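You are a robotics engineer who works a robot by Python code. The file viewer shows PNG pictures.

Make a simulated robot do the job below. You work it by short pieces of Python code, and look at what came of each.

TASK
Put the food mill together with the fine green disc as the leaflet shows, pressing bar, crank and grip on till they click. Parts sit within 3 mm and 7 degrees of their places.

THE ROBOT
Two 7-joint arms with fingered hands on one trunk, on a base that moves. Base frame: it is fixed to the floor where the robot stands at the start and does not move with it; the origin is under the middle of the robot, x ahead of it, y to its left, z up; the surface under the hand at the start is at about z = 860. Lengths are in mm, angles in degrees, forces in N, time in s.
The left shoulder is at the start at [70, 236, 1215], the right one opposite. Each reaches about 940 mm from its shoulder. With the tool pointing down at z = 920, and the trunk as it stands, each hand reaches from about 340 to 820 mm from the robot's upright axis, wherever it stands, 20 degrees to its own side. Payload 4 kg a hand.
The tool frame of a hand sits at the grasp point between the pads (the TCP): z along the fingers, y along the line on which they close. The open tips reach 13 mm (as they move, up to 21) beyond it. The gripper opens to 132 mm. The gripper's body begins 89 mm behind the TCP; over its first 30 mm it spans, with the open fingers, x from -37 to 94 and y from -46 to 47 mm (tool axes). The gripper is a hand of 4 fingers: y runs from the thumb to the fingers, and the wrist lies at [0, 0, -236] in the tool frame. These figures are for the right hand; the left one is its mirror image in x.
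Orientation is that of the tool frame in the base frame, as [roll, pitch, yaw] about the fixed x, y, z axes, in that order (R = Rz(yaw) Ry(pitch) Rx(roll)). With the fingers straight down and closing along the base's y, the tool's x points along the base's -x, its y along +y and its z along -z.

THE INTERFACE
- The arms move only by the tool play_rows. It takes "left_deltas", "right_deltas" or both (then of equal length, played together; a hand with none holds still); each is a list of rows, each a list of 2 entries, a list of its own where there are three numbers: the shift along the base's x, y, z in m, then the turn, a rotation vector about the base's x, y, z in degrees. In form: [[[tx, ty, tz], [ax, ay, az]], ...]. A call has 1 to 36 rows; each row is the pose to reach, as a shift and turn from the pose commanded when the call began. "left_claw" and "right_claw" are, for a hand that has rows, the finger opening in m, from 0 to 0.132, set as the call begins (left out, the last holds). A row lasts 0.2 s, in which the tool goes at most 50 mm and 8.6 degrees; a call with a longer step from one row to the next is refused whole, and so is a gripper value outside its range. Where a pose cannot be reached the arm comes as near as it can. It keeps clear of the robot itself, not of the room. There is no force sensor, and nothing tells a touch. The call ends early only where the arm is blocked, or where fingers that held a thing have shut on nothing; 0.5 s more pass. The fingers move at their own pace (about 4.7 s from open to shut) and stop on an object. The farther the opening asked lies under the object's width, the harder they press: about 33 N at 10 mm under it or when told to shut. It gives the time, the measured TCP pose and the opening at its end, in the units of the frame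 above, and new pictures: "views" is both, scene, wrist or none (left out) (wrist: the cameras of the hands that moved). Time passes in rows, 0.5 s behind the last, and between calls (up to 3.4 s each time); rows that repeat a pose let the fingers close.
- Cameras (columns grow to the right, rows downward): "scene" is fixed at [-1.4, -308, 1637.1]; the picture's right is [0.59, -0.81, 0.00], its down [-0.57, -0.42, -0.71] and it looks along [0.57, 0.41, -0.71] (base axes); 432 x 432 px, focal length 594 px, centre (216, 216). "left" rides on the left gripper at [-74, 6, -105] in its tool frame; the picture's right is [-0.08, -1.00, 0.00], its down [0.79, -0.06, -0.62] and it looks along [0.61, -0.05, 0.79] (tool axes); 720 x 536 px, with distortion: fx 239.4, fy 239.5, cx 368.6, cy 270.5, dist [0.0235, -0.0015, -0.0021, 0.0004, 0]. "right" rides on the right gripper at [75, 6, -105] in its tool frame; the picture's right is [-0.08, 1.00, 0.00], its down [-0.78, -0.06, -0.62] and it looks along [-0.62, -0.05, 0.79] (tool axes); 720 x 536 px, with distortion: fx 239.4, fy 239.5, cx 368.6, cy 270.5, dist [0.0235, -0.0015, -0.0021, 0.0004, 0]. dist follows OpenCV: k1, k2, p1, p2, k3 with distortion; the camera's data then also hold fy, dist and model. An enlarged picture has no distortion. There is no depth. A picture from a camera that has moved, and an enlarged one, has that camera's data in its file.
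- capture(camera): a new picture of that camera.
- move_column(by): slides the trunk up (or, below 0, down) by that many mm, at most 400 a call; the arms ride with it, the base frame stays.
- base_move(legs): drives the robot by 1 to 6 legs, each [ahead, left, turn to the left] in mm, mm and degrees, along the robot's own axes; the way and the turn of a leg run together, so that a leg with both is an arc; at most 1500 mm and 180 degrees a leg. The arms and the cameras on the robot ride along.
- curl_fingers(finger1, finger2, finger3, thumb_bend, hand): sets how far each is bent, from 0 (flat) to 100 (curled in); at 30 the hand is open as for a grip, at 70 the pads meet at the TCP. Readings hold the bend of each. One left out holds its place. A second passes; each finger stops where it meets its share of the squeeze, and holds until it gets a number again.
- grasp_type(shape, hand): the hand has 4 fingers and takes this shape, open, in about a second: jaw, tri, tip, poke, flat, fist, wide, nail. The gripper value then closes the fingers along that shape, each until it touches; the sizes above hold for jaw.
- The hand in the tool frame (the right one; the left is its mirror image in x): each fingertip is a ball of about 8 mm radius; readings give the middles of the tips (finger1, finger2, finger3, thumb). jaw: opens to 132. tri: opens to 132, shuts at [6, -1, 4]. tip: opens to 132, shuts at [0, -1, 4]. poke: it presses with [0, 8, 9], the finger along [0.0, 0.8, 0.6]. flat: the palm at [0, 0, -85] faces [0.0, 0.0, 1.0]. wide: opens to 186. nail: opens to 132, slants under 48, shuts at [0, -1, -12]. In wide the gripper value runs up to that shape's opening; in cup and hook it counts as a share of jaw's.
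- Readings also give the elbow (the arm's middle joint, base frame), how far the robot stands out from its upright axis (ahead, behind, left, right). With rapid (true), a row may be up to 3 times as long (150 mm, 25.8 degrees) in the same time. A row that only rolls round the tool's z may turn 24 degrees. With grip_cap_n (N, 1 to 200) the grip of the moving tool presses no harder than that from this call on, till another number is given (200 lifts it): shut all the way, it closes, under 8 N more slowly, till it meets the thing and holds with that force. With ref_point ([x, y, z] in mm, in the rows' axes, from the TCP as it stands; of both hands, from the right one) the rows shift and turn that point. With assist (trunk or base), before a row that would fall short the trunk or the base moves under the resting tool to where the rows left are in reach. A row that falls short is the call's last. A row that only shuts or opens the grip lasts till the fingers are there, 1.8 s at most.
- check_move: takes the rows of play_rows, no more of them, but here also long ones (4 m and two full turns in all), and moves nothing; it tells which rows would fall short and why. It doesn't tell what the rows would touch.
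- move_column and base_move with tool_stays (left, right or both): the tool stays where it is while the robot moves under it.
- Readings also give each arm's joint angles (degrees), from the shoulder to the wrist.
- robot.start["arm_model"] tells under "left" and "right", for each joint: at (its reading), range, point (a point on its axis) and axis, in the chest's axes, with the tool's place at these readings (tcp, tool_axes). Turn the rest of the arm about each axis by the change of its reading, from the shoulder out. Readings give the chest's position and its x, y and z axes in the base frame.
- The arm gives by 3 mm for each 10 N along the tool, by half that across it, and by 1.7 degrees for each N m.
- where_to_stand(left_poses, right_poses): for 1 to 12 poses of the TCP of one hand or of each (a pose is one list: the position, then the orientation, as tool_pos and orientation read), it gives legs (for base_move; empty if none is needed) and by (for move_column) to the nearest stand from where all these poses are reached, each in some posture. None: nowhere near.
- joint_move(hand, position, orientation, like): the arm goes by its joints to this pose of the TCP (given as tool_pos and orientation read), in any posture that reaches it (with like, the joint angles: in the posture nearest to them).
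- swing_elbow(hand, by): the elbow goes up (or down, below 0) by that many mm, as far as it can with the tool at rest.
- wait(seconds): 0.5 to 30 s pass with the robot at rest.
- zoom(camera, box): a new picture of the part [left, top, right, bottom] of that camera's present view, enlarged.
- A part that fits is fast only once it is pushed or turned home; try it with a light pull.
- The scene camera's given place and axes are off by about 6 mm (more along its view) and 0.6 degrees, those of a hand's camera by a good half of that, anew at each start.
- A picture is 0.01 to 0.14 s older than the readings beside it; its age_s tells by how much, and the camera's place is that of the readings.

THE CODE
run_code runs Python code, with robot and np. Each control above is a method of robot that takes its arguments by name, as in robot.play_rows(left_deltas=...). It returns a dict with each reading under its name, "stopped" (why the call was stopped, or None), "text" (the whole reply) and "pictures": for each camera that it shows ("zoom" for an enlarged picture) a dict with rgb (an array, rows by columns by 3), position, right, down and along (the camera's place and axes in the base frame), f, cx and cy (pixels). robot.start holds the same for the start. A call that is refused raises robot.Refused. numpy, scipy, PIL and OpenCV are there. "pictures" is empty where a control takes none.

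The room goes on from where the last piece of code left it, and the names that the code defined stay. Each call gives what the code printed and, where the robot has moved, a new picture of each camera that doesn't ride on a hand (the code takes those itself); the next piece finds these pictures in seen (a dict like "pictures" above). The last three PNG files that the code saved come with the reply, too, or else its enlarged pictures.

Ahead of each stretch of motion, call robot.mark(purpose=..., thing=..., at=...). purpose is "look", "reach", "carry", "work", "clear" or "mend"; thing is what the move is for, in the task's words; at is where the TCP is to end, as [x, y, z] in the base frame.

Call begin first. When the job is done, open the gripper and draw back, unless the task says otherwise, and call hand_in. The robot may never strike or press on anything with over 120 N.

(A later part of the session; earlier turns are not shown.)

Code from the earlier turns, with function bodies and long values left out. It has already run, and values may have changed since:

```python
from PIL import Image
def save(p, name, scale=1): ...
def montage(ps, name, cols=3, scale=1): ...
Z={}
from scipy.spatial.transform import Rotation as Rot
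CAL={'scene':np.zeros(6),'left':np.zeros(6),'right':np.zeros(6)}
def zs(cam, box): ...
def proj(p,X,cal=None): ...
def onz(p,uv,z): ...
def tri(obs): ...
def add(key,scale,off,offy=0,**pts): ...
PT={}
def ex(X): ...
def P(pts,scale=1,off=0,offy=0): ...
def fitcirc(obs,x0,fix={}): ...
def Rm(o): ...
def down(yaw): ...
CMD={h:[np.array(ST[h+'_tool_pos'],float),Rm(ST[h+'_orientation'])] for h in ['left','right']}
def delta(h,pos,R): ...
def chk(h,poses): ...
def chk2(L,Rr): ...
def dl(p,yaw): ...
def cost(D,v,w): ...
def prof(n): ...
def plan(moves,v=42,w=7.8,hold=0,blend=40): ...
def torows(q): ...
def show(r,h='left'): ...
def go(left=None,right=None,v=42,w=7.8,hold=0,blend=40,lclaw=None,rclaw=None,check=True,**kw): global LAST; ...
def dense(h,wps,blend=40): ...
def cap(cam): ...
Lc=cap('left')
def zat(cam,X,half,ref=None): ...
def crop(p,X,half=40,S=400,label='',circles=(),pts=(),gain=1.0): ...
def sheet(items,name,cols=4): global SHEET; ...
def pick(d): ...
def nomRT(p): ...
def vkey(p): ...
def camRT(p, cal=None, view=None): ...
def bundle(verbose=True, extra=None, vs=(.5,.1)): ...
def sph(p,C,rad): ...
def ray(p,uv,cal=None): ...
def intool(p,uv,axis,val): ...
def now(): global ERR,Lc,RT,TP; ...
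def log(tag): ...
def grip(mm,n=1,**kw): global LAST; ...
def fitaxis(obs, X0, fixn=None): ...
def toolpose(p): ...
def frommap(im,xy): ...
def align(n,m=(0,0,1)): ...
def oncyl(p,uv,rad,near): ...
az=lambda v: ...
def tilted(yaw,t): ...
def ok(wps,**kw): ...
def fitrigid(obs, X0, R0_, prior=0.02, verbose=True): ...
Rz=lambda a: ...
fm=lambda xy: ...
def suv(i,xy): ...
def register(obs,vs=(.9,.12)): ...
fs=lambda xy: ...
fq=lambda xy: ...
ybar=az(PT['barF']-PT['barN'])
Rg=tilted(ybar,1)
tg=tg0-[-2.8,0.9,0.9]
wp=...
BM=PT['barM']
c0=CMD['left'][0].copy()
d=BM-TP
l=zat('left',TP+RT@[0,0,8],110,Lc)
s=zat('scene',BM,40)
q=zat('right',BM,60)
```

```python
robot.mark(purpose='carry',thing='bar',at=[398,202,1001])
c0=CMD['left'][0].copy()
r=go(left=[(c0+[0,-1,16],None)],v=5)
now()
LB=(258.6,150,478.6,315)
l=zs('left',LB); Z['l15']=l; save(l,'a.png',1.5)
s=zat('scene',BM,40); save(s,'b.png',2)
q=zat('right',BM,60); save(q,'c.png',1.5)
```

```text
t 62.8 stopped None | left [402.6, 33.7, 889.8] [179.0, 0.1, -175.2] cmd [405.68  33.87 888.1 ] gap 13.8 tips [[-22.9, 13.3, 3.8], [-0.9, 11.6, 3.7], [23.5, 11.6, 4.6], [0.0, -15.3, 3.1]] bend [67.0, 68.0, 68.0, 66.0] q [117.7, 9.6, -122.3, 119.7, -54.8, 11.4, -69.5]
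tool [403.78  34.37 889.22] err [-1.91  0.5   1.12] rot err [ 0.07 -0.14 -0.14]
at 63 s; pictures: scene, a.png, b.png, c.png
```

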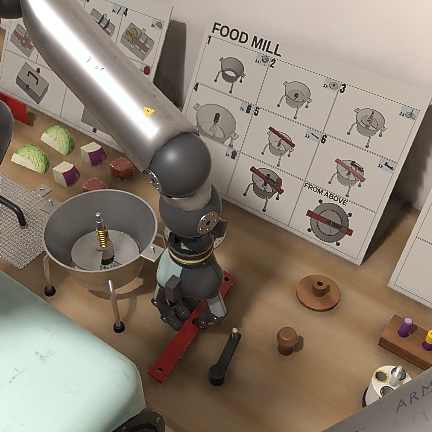

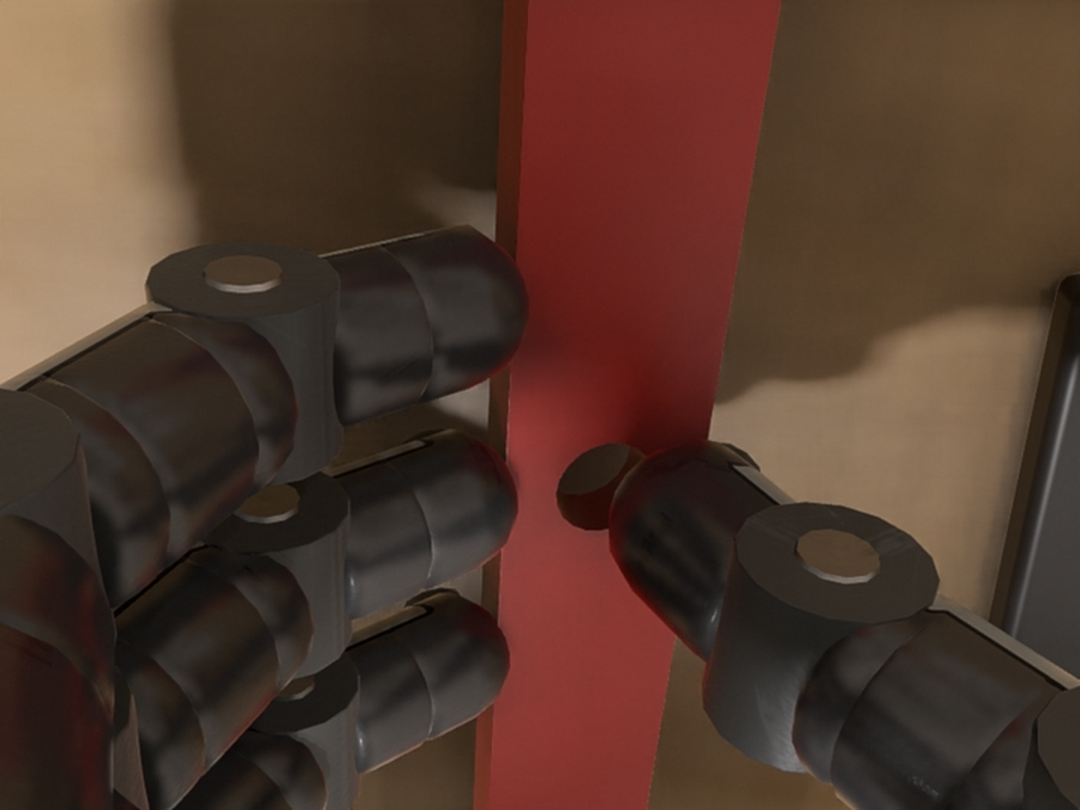

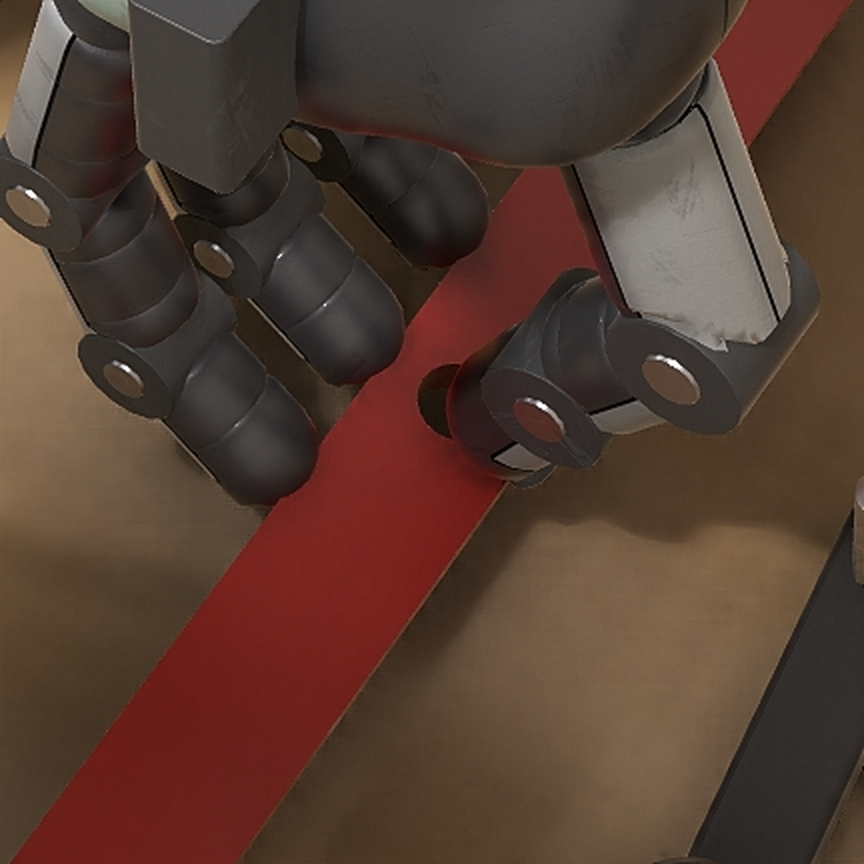

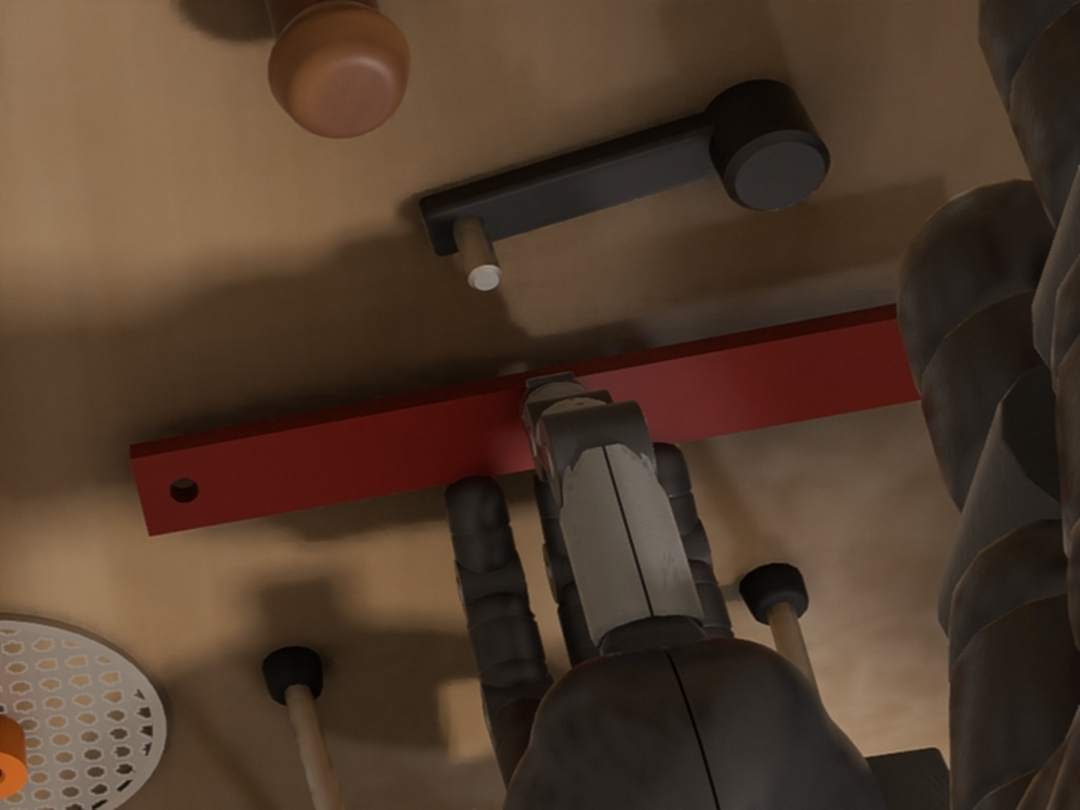

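```python
now()
l=zs('left',LB); print(np.abs(l['rgb'].astype(float)-Z['l15']['rgb']).mean())
s=zs('scene',(135,270,255,390)); save(s,'a.png',2.5)
l2=zs('left',(340,200,460,290)); im=Image.fromarray(np.clip(255*(l2['rgb']/255.)**.6,0,255).astype(np.uint8)).resize((1440,1080)); im.save('b.png')
save(Lc,'c.png',1.5)
```

```text
tool [403.78  34.37 889.22] err [-1.91  0.5   1.12] rot err [ 0.07 -0.14 -0.14]
3.1043449931412894
at 63 s; pictures: a.png, b.png, c.png
```

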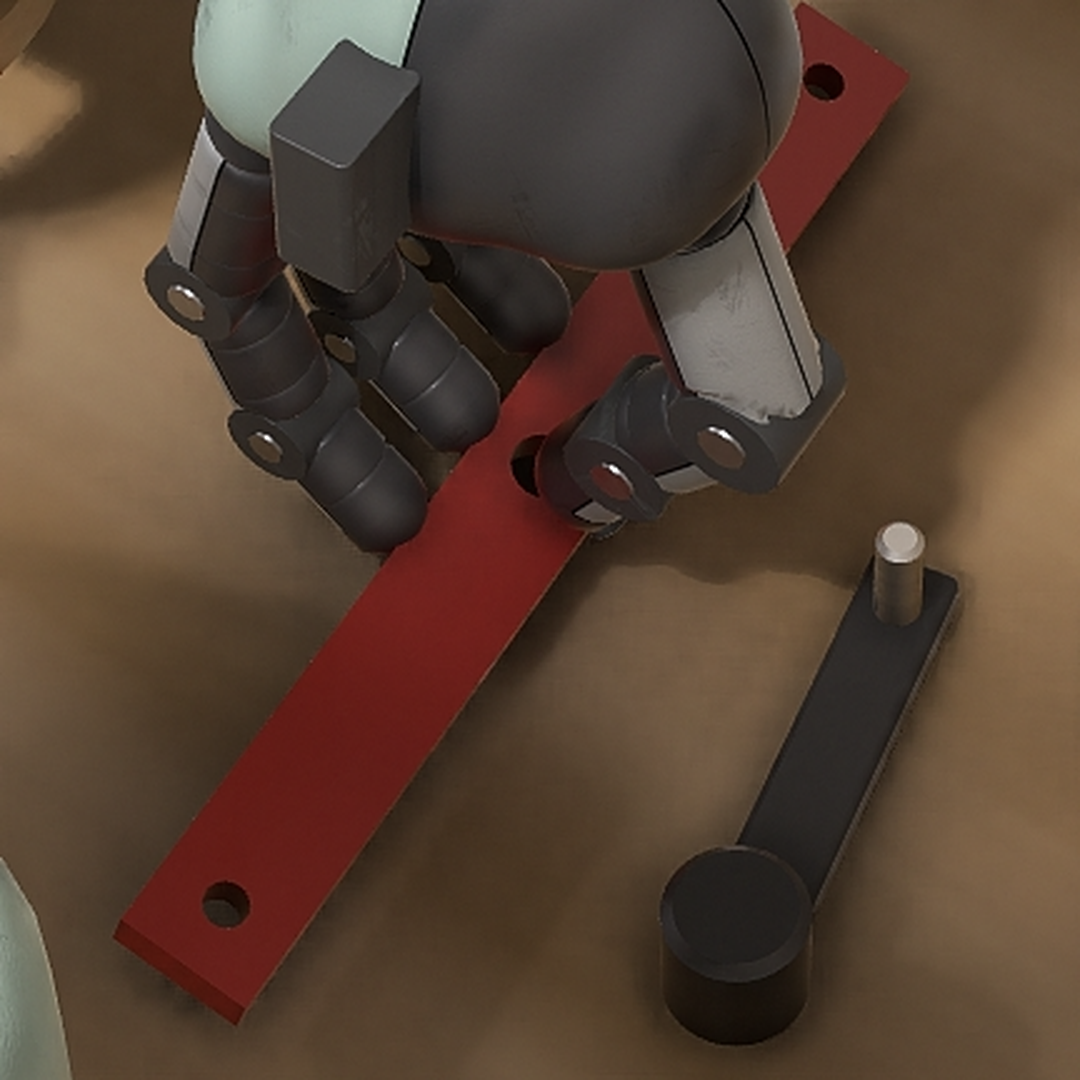

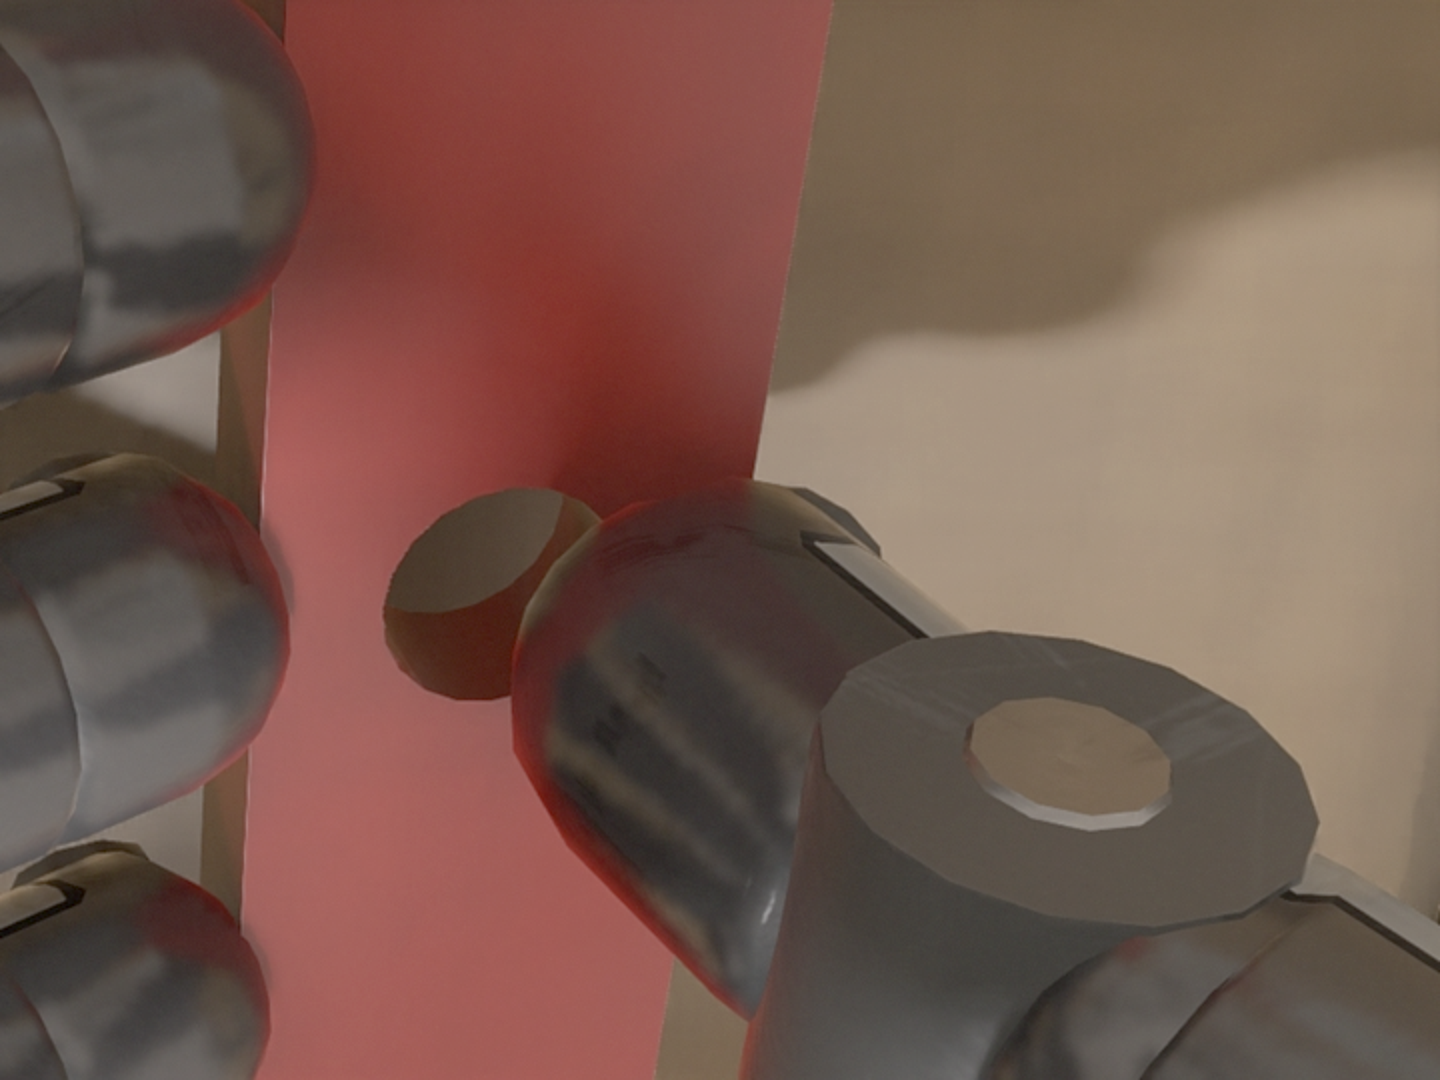

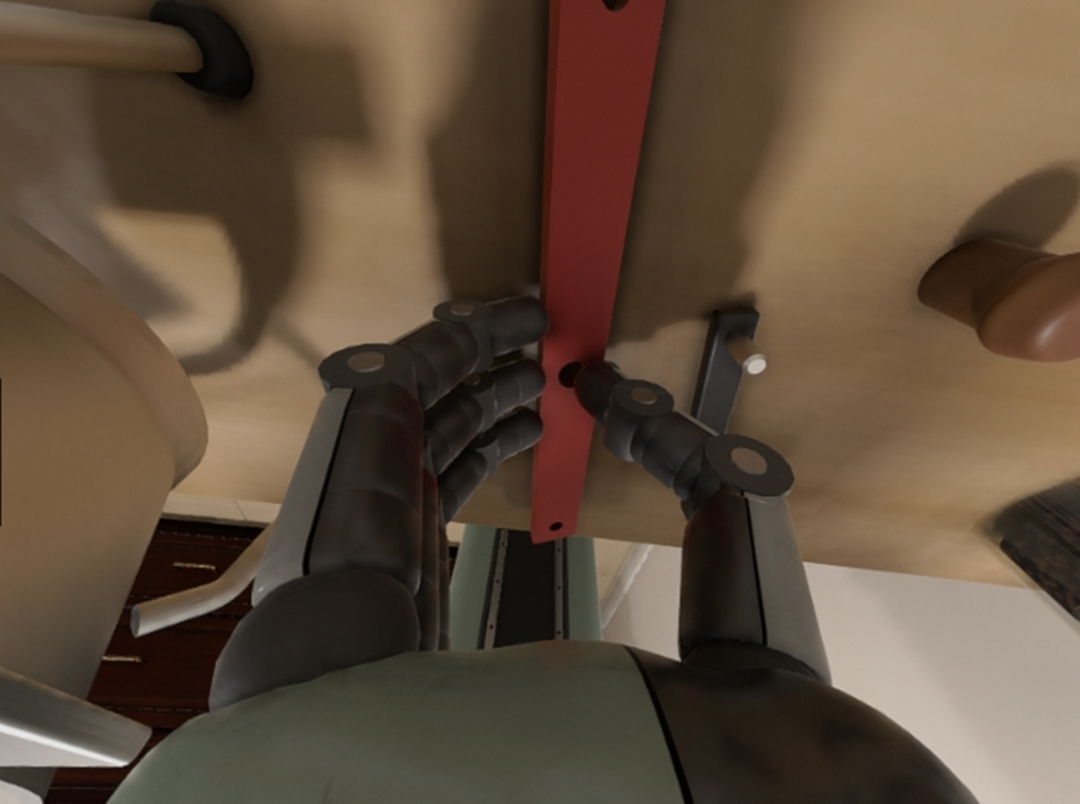

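```python
HL=95.95
obs=[(s,P((824,82),2.5),[96,0,0]),(s,P((226,905),2.5),[-96,0,0]),(s,P((803,1),2.5),[108,12,0]),(s,P((909,73),2.5),[108,-12,0]),(s,P((121,920),2.5),[-108,12,0]),(s,P((246,1008),2.5),[-108,-12,0]),
(l2,P([(385,620),(470,700),(530,488),(430,528)],2),('circ',[0,0,0],5.75)),(l2,P([(270,350),(245,850)],2),('line',[0,12,0],[1,0,0])),(l2,P([(830,20),(755,470),(660,1050)],2),('line',[0,-12,0],[1,0,0]))]
X,R,sh=fitrigid(obs,[404,27,879],Rz(6)*Rot.from_euler('x',20,degrees=True))
print([X+R.apply([a,b,-8]) for a in (-108,108) for b in (-12,12)])
```

```text
X [404.14  29.04 880.83] tilt [  2.03 -16.21] yaw 5.95 left shift [-0.09  0.03 -0.12] sd [0.36 0.31 0.7  0.79 0.16 0.06] 
 res [0.07, 0.05, 0.31, 0.36, 0.06, 0.07, 0.12, 0.01, 0.08]
[array([297.61,   8.66, 870.41]), array([295.27,  31.54, 877.25]), array([512.44,  31.06, 869.07]), array([510.1 ,  53.95, 875.91])]
at 63 s; pictures: none, as the robot has not moved
```

```python
robot.mark(purpose='mend',thing='bar',at=[404,30,868])
c0=CMD['left'][0].copy()
r=go(left=[(c0+[0,1,-9.5],tilted(ybar,-2))],v=5,w=2)
r=grip(46)
c0=CMD['left'][0].copy()
r=go(left=[(c0+[0,-1,20],None,8),([406,8,925],down(6))],v=20)
r=robot.grasp_type(shape='nail',hand='left'); LAST=r; show(r)
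now(); save(Lc,'a.png',1.5)
s=zs('scene',(135,260,265,390)); save(s,'b.png',2.5)
```

```text
t 64.1 stopped None | left [403.1, 34.7, 878.9] [-178.3, 0.0, -175.2] cmd [405.68  34.87 878.6 ] gap 11.6 tips [[-23.1, 13.6, 4.8], [-0.1, 14.0, 6.0], [22.3, 12.9, 5.0], [0.0, -15.3, 3.1]] bend [66.0, 66.0, 67.0, 66.0] q [116.3, 12.1, -123.2, 121.0, -52.6, 8.3, -70.7]
t 65.6 stopped None | left [402.8, 34.6, 878.4] [-178.3, 0.0, -175.2] cmd [405.68  34.87 878.6 ] gap 45.9 tips [[-22.9, 30.1, 6.2], [0.0, 31.1, 5.1], [23.1, 31.4, 5.6], [0.0, -32.8, 2.4]] bend [56.0, 56.0, 56.0, 56.0] q [116.2, 12.0, -123.2, 121.0, -52.6, 8.3, -70.7]
t 67.1 stopped None | left [401.8, 8.6, 925.5] [179.9, 0.0, -174.2] cmd [406.   8. 925.] gap 45.8 tips [[-22.4, 31.5, 6.8], [0.0, 31.1, 5.1], [23.1, 31.4, 5.6], [0.0, -32.8, 2.4]] bend [56.0, 56.0, 56.0, 56.0] q [121.1, 8.3, -118.4, 118.6, -55.5, 16.4, -66.6]
t 68.0 stopped None | left [402.3, 8.6, 925.9] [-180.0, -0.1, -174.2] cmd [406.   8. 925.] gap 131.1 tips [[-23.8, 100.0, -9.5], [0.1, 72.2, 6.2], [23.2, 99.5, -8.2], [0.2, -72.7, 4.0]] bend [3.0, 31.0, 5.0, 32.0] q [121.1, 8.4, -118.3, 118.5, -55.5, 16.5, -66.7]
tool [403.17   8.34 926.  ] err [-2.83  0.34  1.  ] rot err [-0.05  0.07 -0.14]
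at 68 s; pictures: scene, a.png, b.png
```

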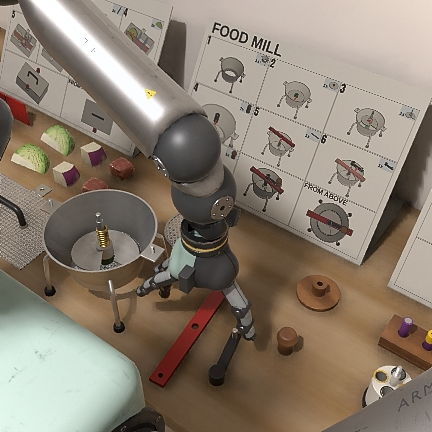

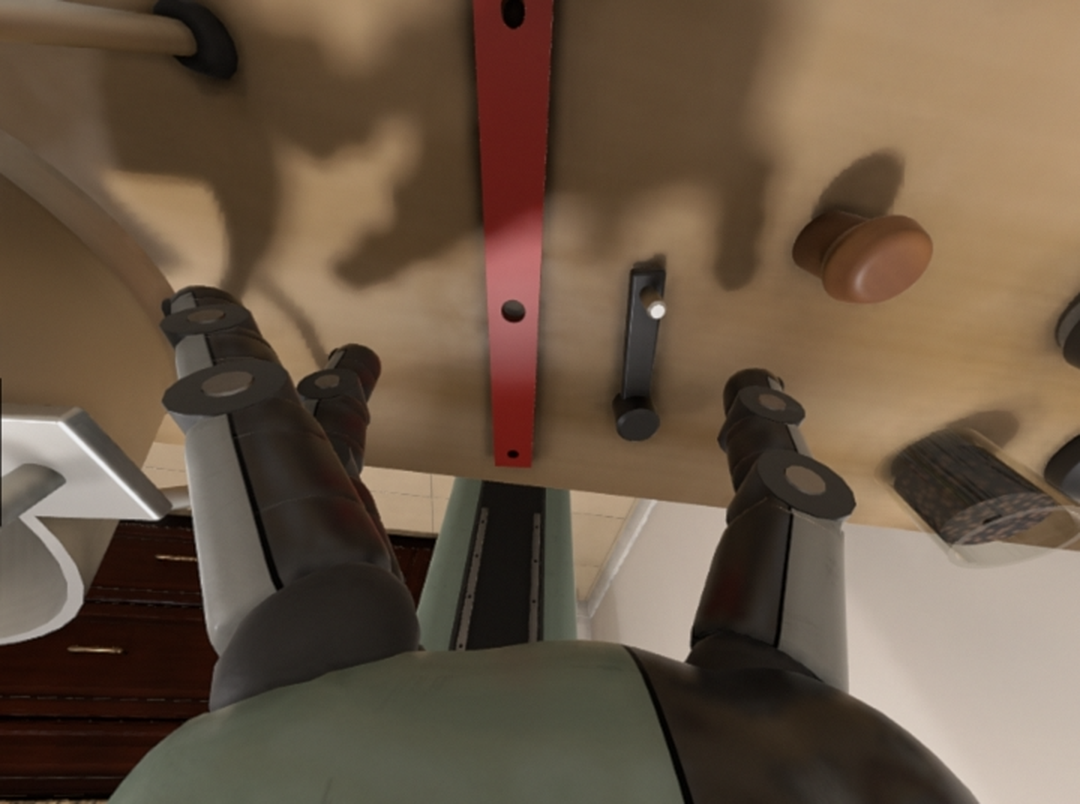

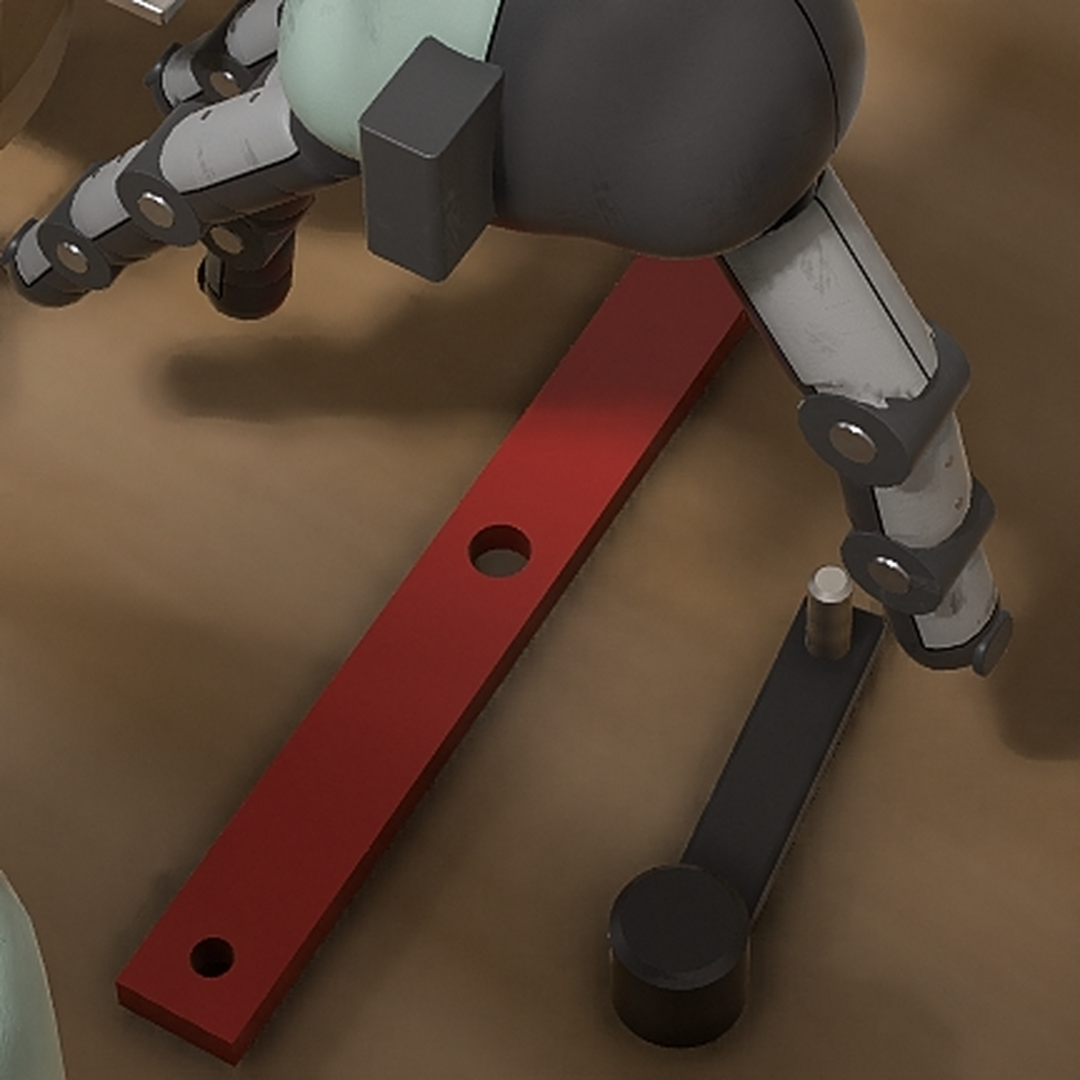

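```python
BM2=onz(s,P((500,551),2.5),868.47); BN2=onz(s,P((212,958),2.5),868.47); ybar=az(BM2-BN2); print(BM2,BN2,ybar)
c0=CMD['left'][0].copy()
r=go(left=[([BM2[0]+2.6,20,906],down(ybar))],v=1.6,lclaw=36)
now(); l=zs('left',(218.6,130,518.6,355)); save(l,'a.png',1.5)
s=zs('scene',(150,265,250,365)); save(s,'b.png',2.5)
```

```text
[403.9   29.84 868.47] [308.35  19.25 868.47] 6.323310062910263
t 73.9 stopped None | left [402.7, 20.6, 907.1] [179.9, -0.2, -173.7] cmd [406.5  20.  906. ] gap 35.1 tips [[-22.3, 103.2, -13.4], [0.3, 25.4, -11.0], [23.2, 101.7, -11.6], [-0.3, -27.8, -12.3]] bend [1.0, 64.0, 1.0, 46.0] q [119.1, 9.3, -120.3, 119.2, -54.9, 13.7, -67.3]
tool [404.39  19.57 907.37] err [-2.12 -0.43  1.37] rot err [0.01 0.13 0.05]
at 74 s; pictures: scene, a.png, b.png
```

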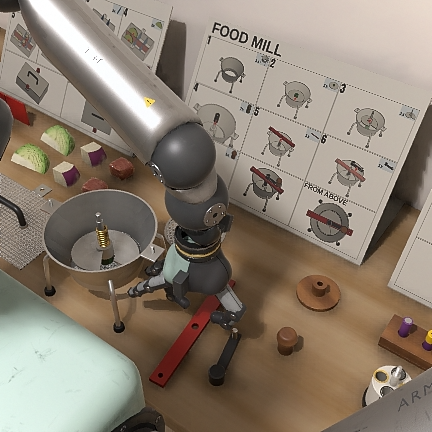

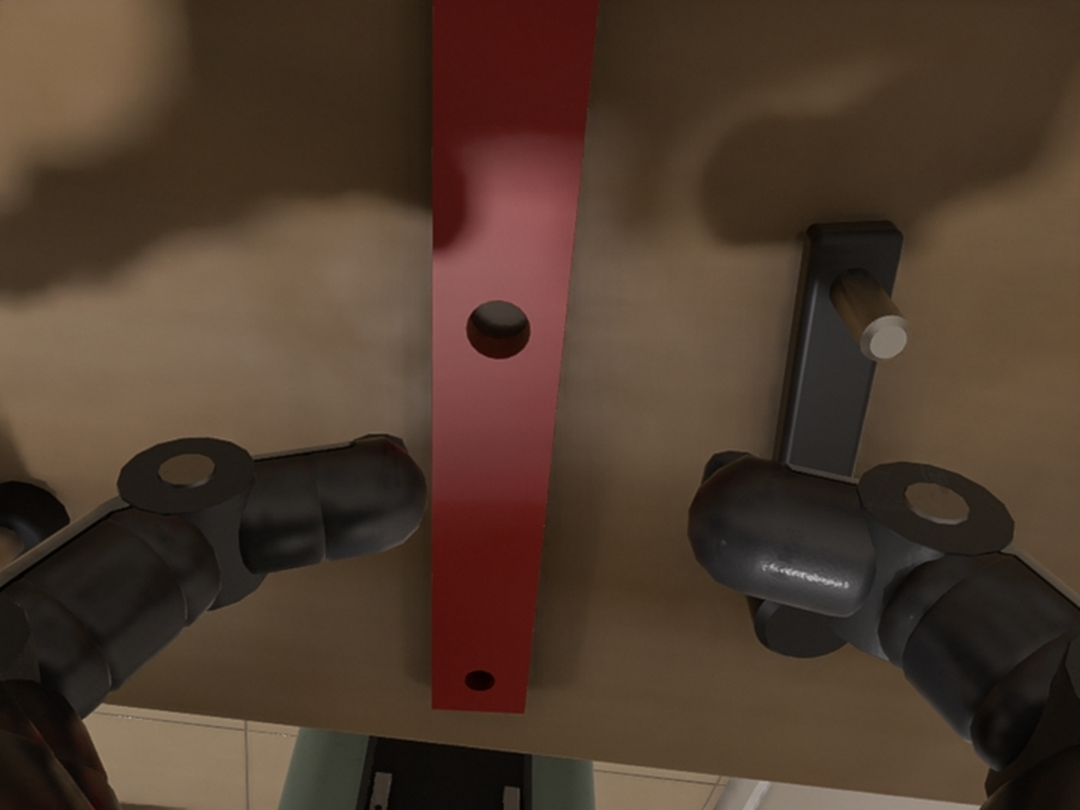

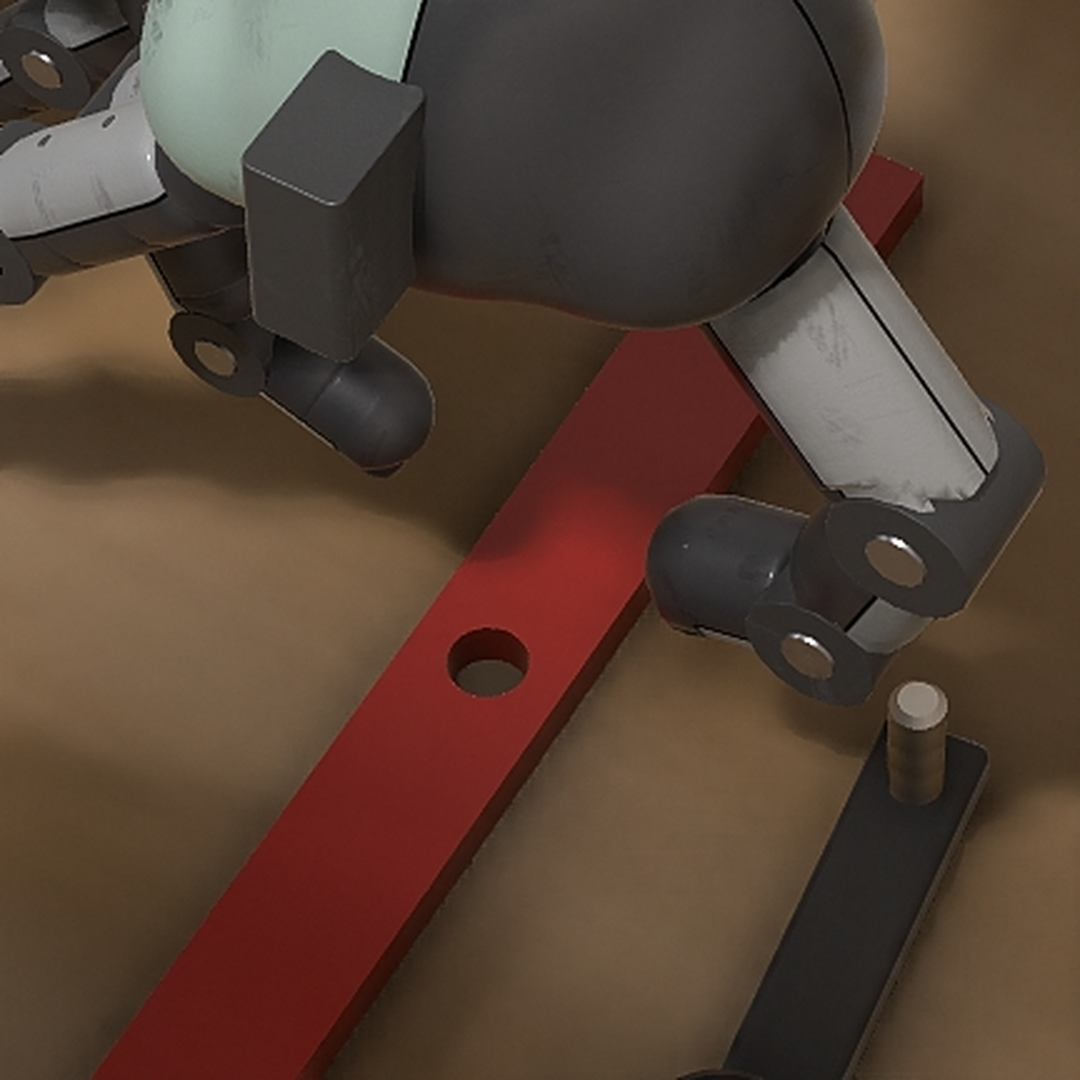

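```python
print('thumb DIP',intool(l,P([(938,503),(1014,525),(860,490)],1.5),0,-10))
print('finger DIP',intool(l,P([(187,470),(119,485)],1.5),0,-9))
print('nails',intool(l,P([(400,437),(715,455)],1.5),0,-4))
bm=onz(l,P((498.5,329),1.5),868.47); bn=onz(l,P((479,680),1.5),868.47); cp=onz(l,P((888,342),1.5),PT['cpin'][2])
print(bm,bn,az(bm-bn),cp,PT['cpin'])
print('pin rel. bar in tool axes',(cp-bm)@RT)
t,d=ray(s,P((808,656),2.5)); t=(t-TP)@RT; d=d@RT
for x in [8,10,12]: print(t+d*(x-t[0])/d[0])
```

```text
thumb DIP [[-10.   -47.67 -19.67]
 [-10.   -55.97 -23.3 ]
 [-10.   -38.11 -17.9 ]]
finger DIP [[ -9.    45.42 -21.15]
 [ -9.    52.05 -24.88]]
nails [[ -4.    22.16  -3.6 ]
 [ -4.   -23.05  -3.01]]
[403.88  29.12 868.47] [307.63  18.38 868.47] 6.364473652911747 [423.24 -31.5  888.33] [423.46 -30.17 888.33]
pin rel. bar in tool axes [-12.46 -62.39 -19.91]
[  8.   -45.78 -14.45]
[ 10.   -46.84 -17.76]
[ 12.   -47.9  -21.07]
at 74 s; pictures: none, as the robot has not moved
```

```python
Rg=down(ybar); tg0=np.array([403.9,29.7,859.7])+Rg.apply([2,3.3,0]); E=np.array([-2.7,0.1,1.2]); tg=tg0-E
robot.mark(purpose='reach',thing='bar',at=[float(v) for v in tg0])
r=go(left=[([tg[0],24,883],Rg,3),([tg[0],tg[1],875],Rg,3),(tg+[0,0,-1.5],None)],v=8)
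now(); l=zs('left',(218.6,130,518.6,355)); save(l,'a.png',1.5)
s=zs('scene',(150,275,250,375)); save(s,'b.png',2.5)
```

```text
t 75.9 stopped None | left [403.0, 33.2, 857.4] [179.9, -0.3, -173.7] cmd [404.25  32.66 857.  ] gap 35.1 tips [[-22.3, 103.2, -13.4], [0.3, 25.4, -11.0], [23.2, 101.7, -11.6], [-0.3, -27.8, -12.3]] bend [1.0, 64.0, 1.0, 46.0] q [113.4, 9.1, -124.5, 118.4, -53.0, 7.0, -69.3]
tool [402.07  32.56 856.98] err [-2.18 -0.1  -0.02] rot err [ 0.06  0.23 -0.09]
at 76 s; pictures: scene, a.png, b.png
```

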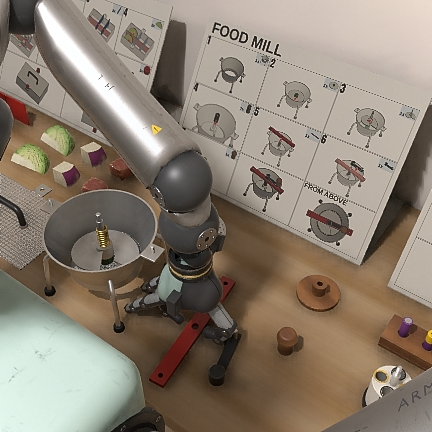

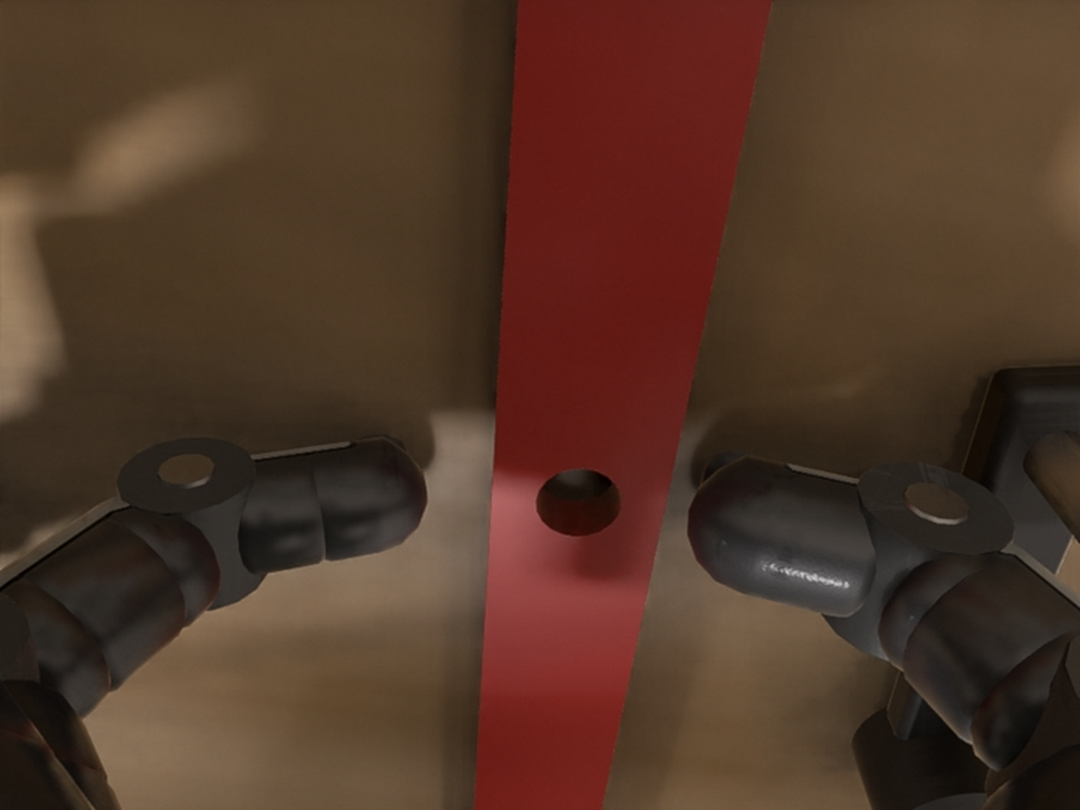

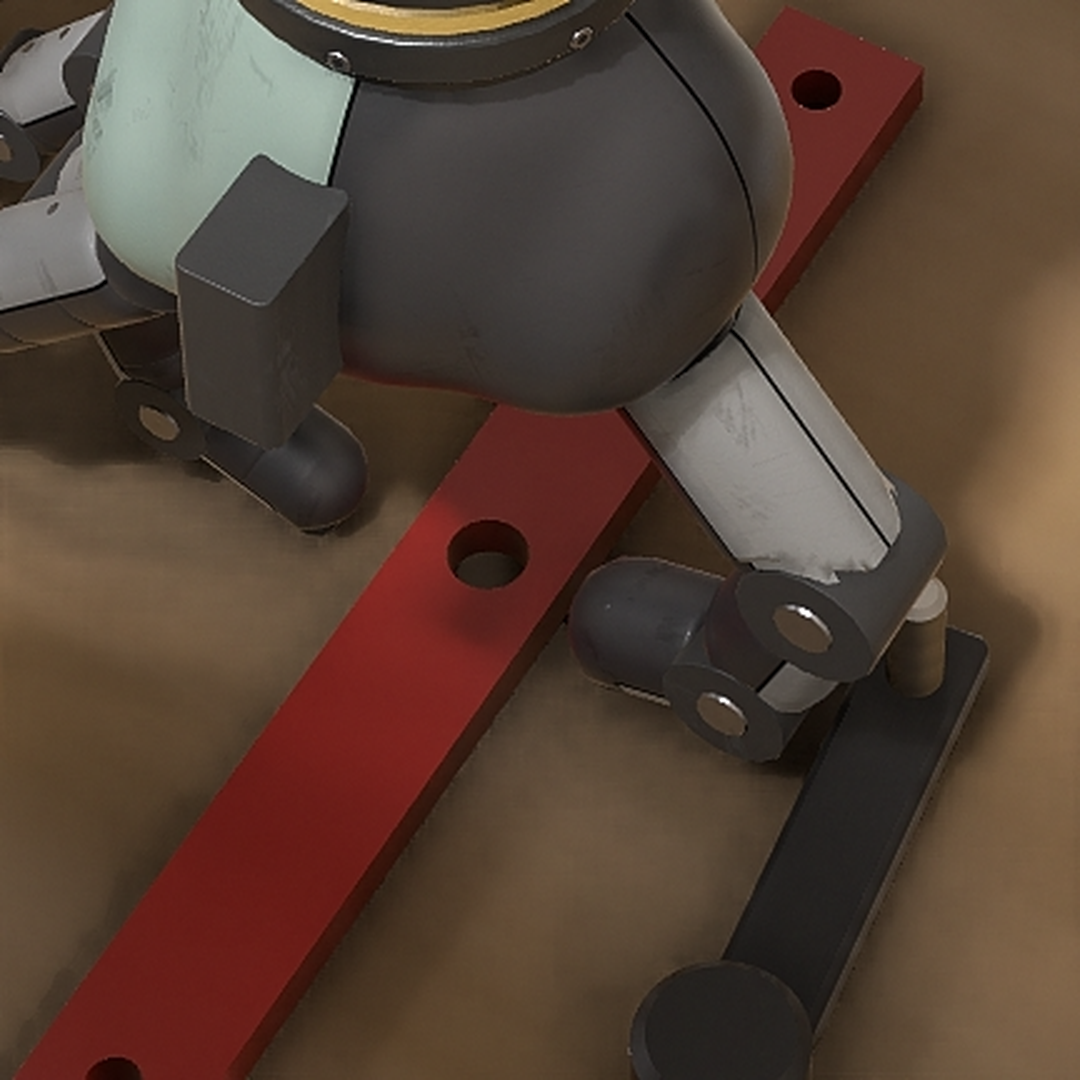

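```python
c0=CMD['left'][0].copy()
r=go(left=[(c0+[0,0,-1.5],None,.2),(c0+[0.8,-2,-1.8],None)],v=1.2,lclaw=0,grip_cap_n=12,hold=1)
now(); LB=(218.6,130,518.6,355); l=zs('left',LB); save(l,'a.png',1.5)
s=zs('scene',(150,275,250,375)); save(s,'b.png',2.5)
```

```text
t 78.3 stopped None | left [402.0, 33.0, 857.8] [178.6, -0.1, -173.7] cmd [405.05  30.66 855.2 ] gap 17.4 tips [[-22.8, 94.8, -5.1], [0.0, 14.9, -11.1], [23.1, 95.6, -5.5], [0.3, -21.1, -13.1]] bend [8.0, 71.0, 8.0, 52.0] q [113.5, 8.0, -124.4, 117.7, -53.9, 7.9, -68.9]
tool [402.85  33.83 858.36] err [-2.2   3.17  3.16] rot err [1.33 0.2  0.03]
at 78 s; pictures: scene, a.png, b.png
```

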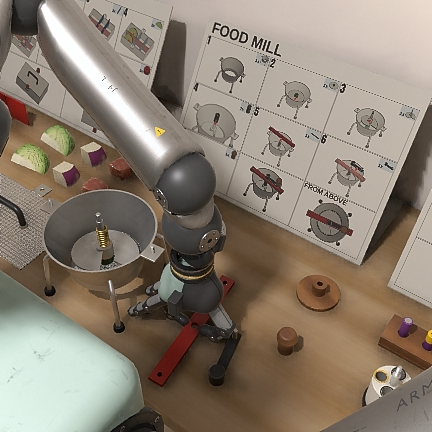

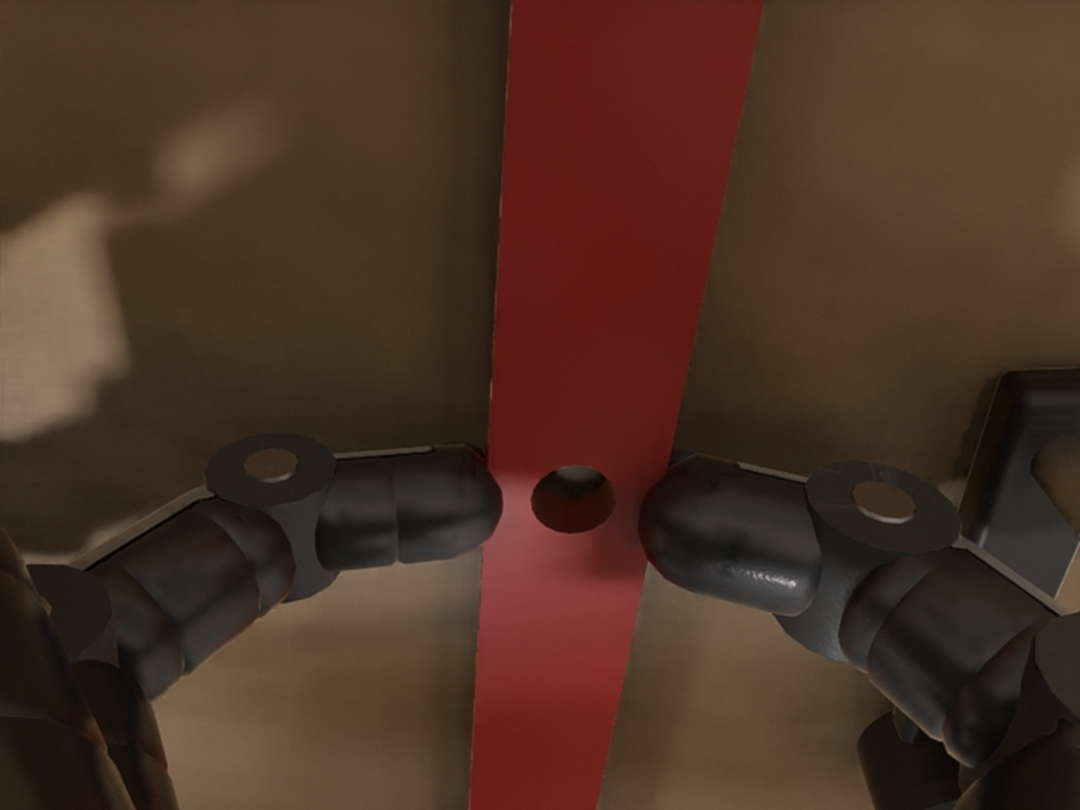

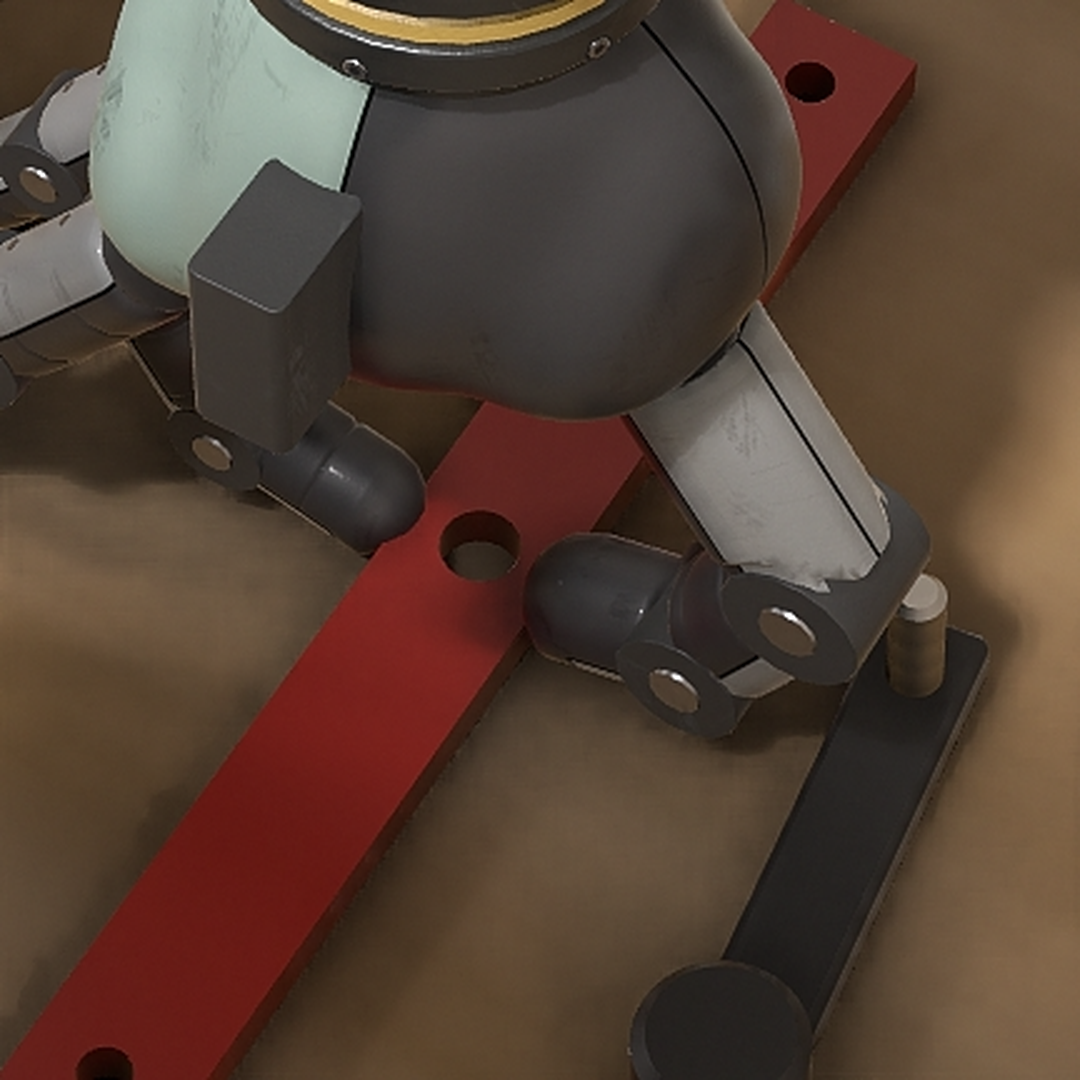

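```python
robot.mark(purpose='carry',thing='bar',at=[395,202,986])
c0=CMD['left'][0].copy()
r=go(left=[(c0+[0,0,22],None)],v=7)
now(); l=zs('left',LB); save(l,'a.png',2)
s=zs('scene',(135,255,260,380)); save(s,'b.png',2.5)
```

```text
t 80.2 stopped None | left [402.4, 31.4, 878.7] [179.9, -0.1, -173.7] cmd [405.05  30.66 877.2 ] gap 17.3 tips [[-23.7, 90.5, -1.5], [0.0, 14.9, -11.1], [23.0, 88.8, -0.9], [0.3, -21.1, -13.1]] bend [14.0, 71.0, 14.0, 52.0] q [115.6, 9.9, -122.7, 119.3, -54.2, 9.3, -68.7]
tool [403.36  31.05 877.42] err [-1.68  0.39  0.22] rot err [ 0.07  0.18 -0.07]
at 80 s; pictures: scene, a.png, b.png
```

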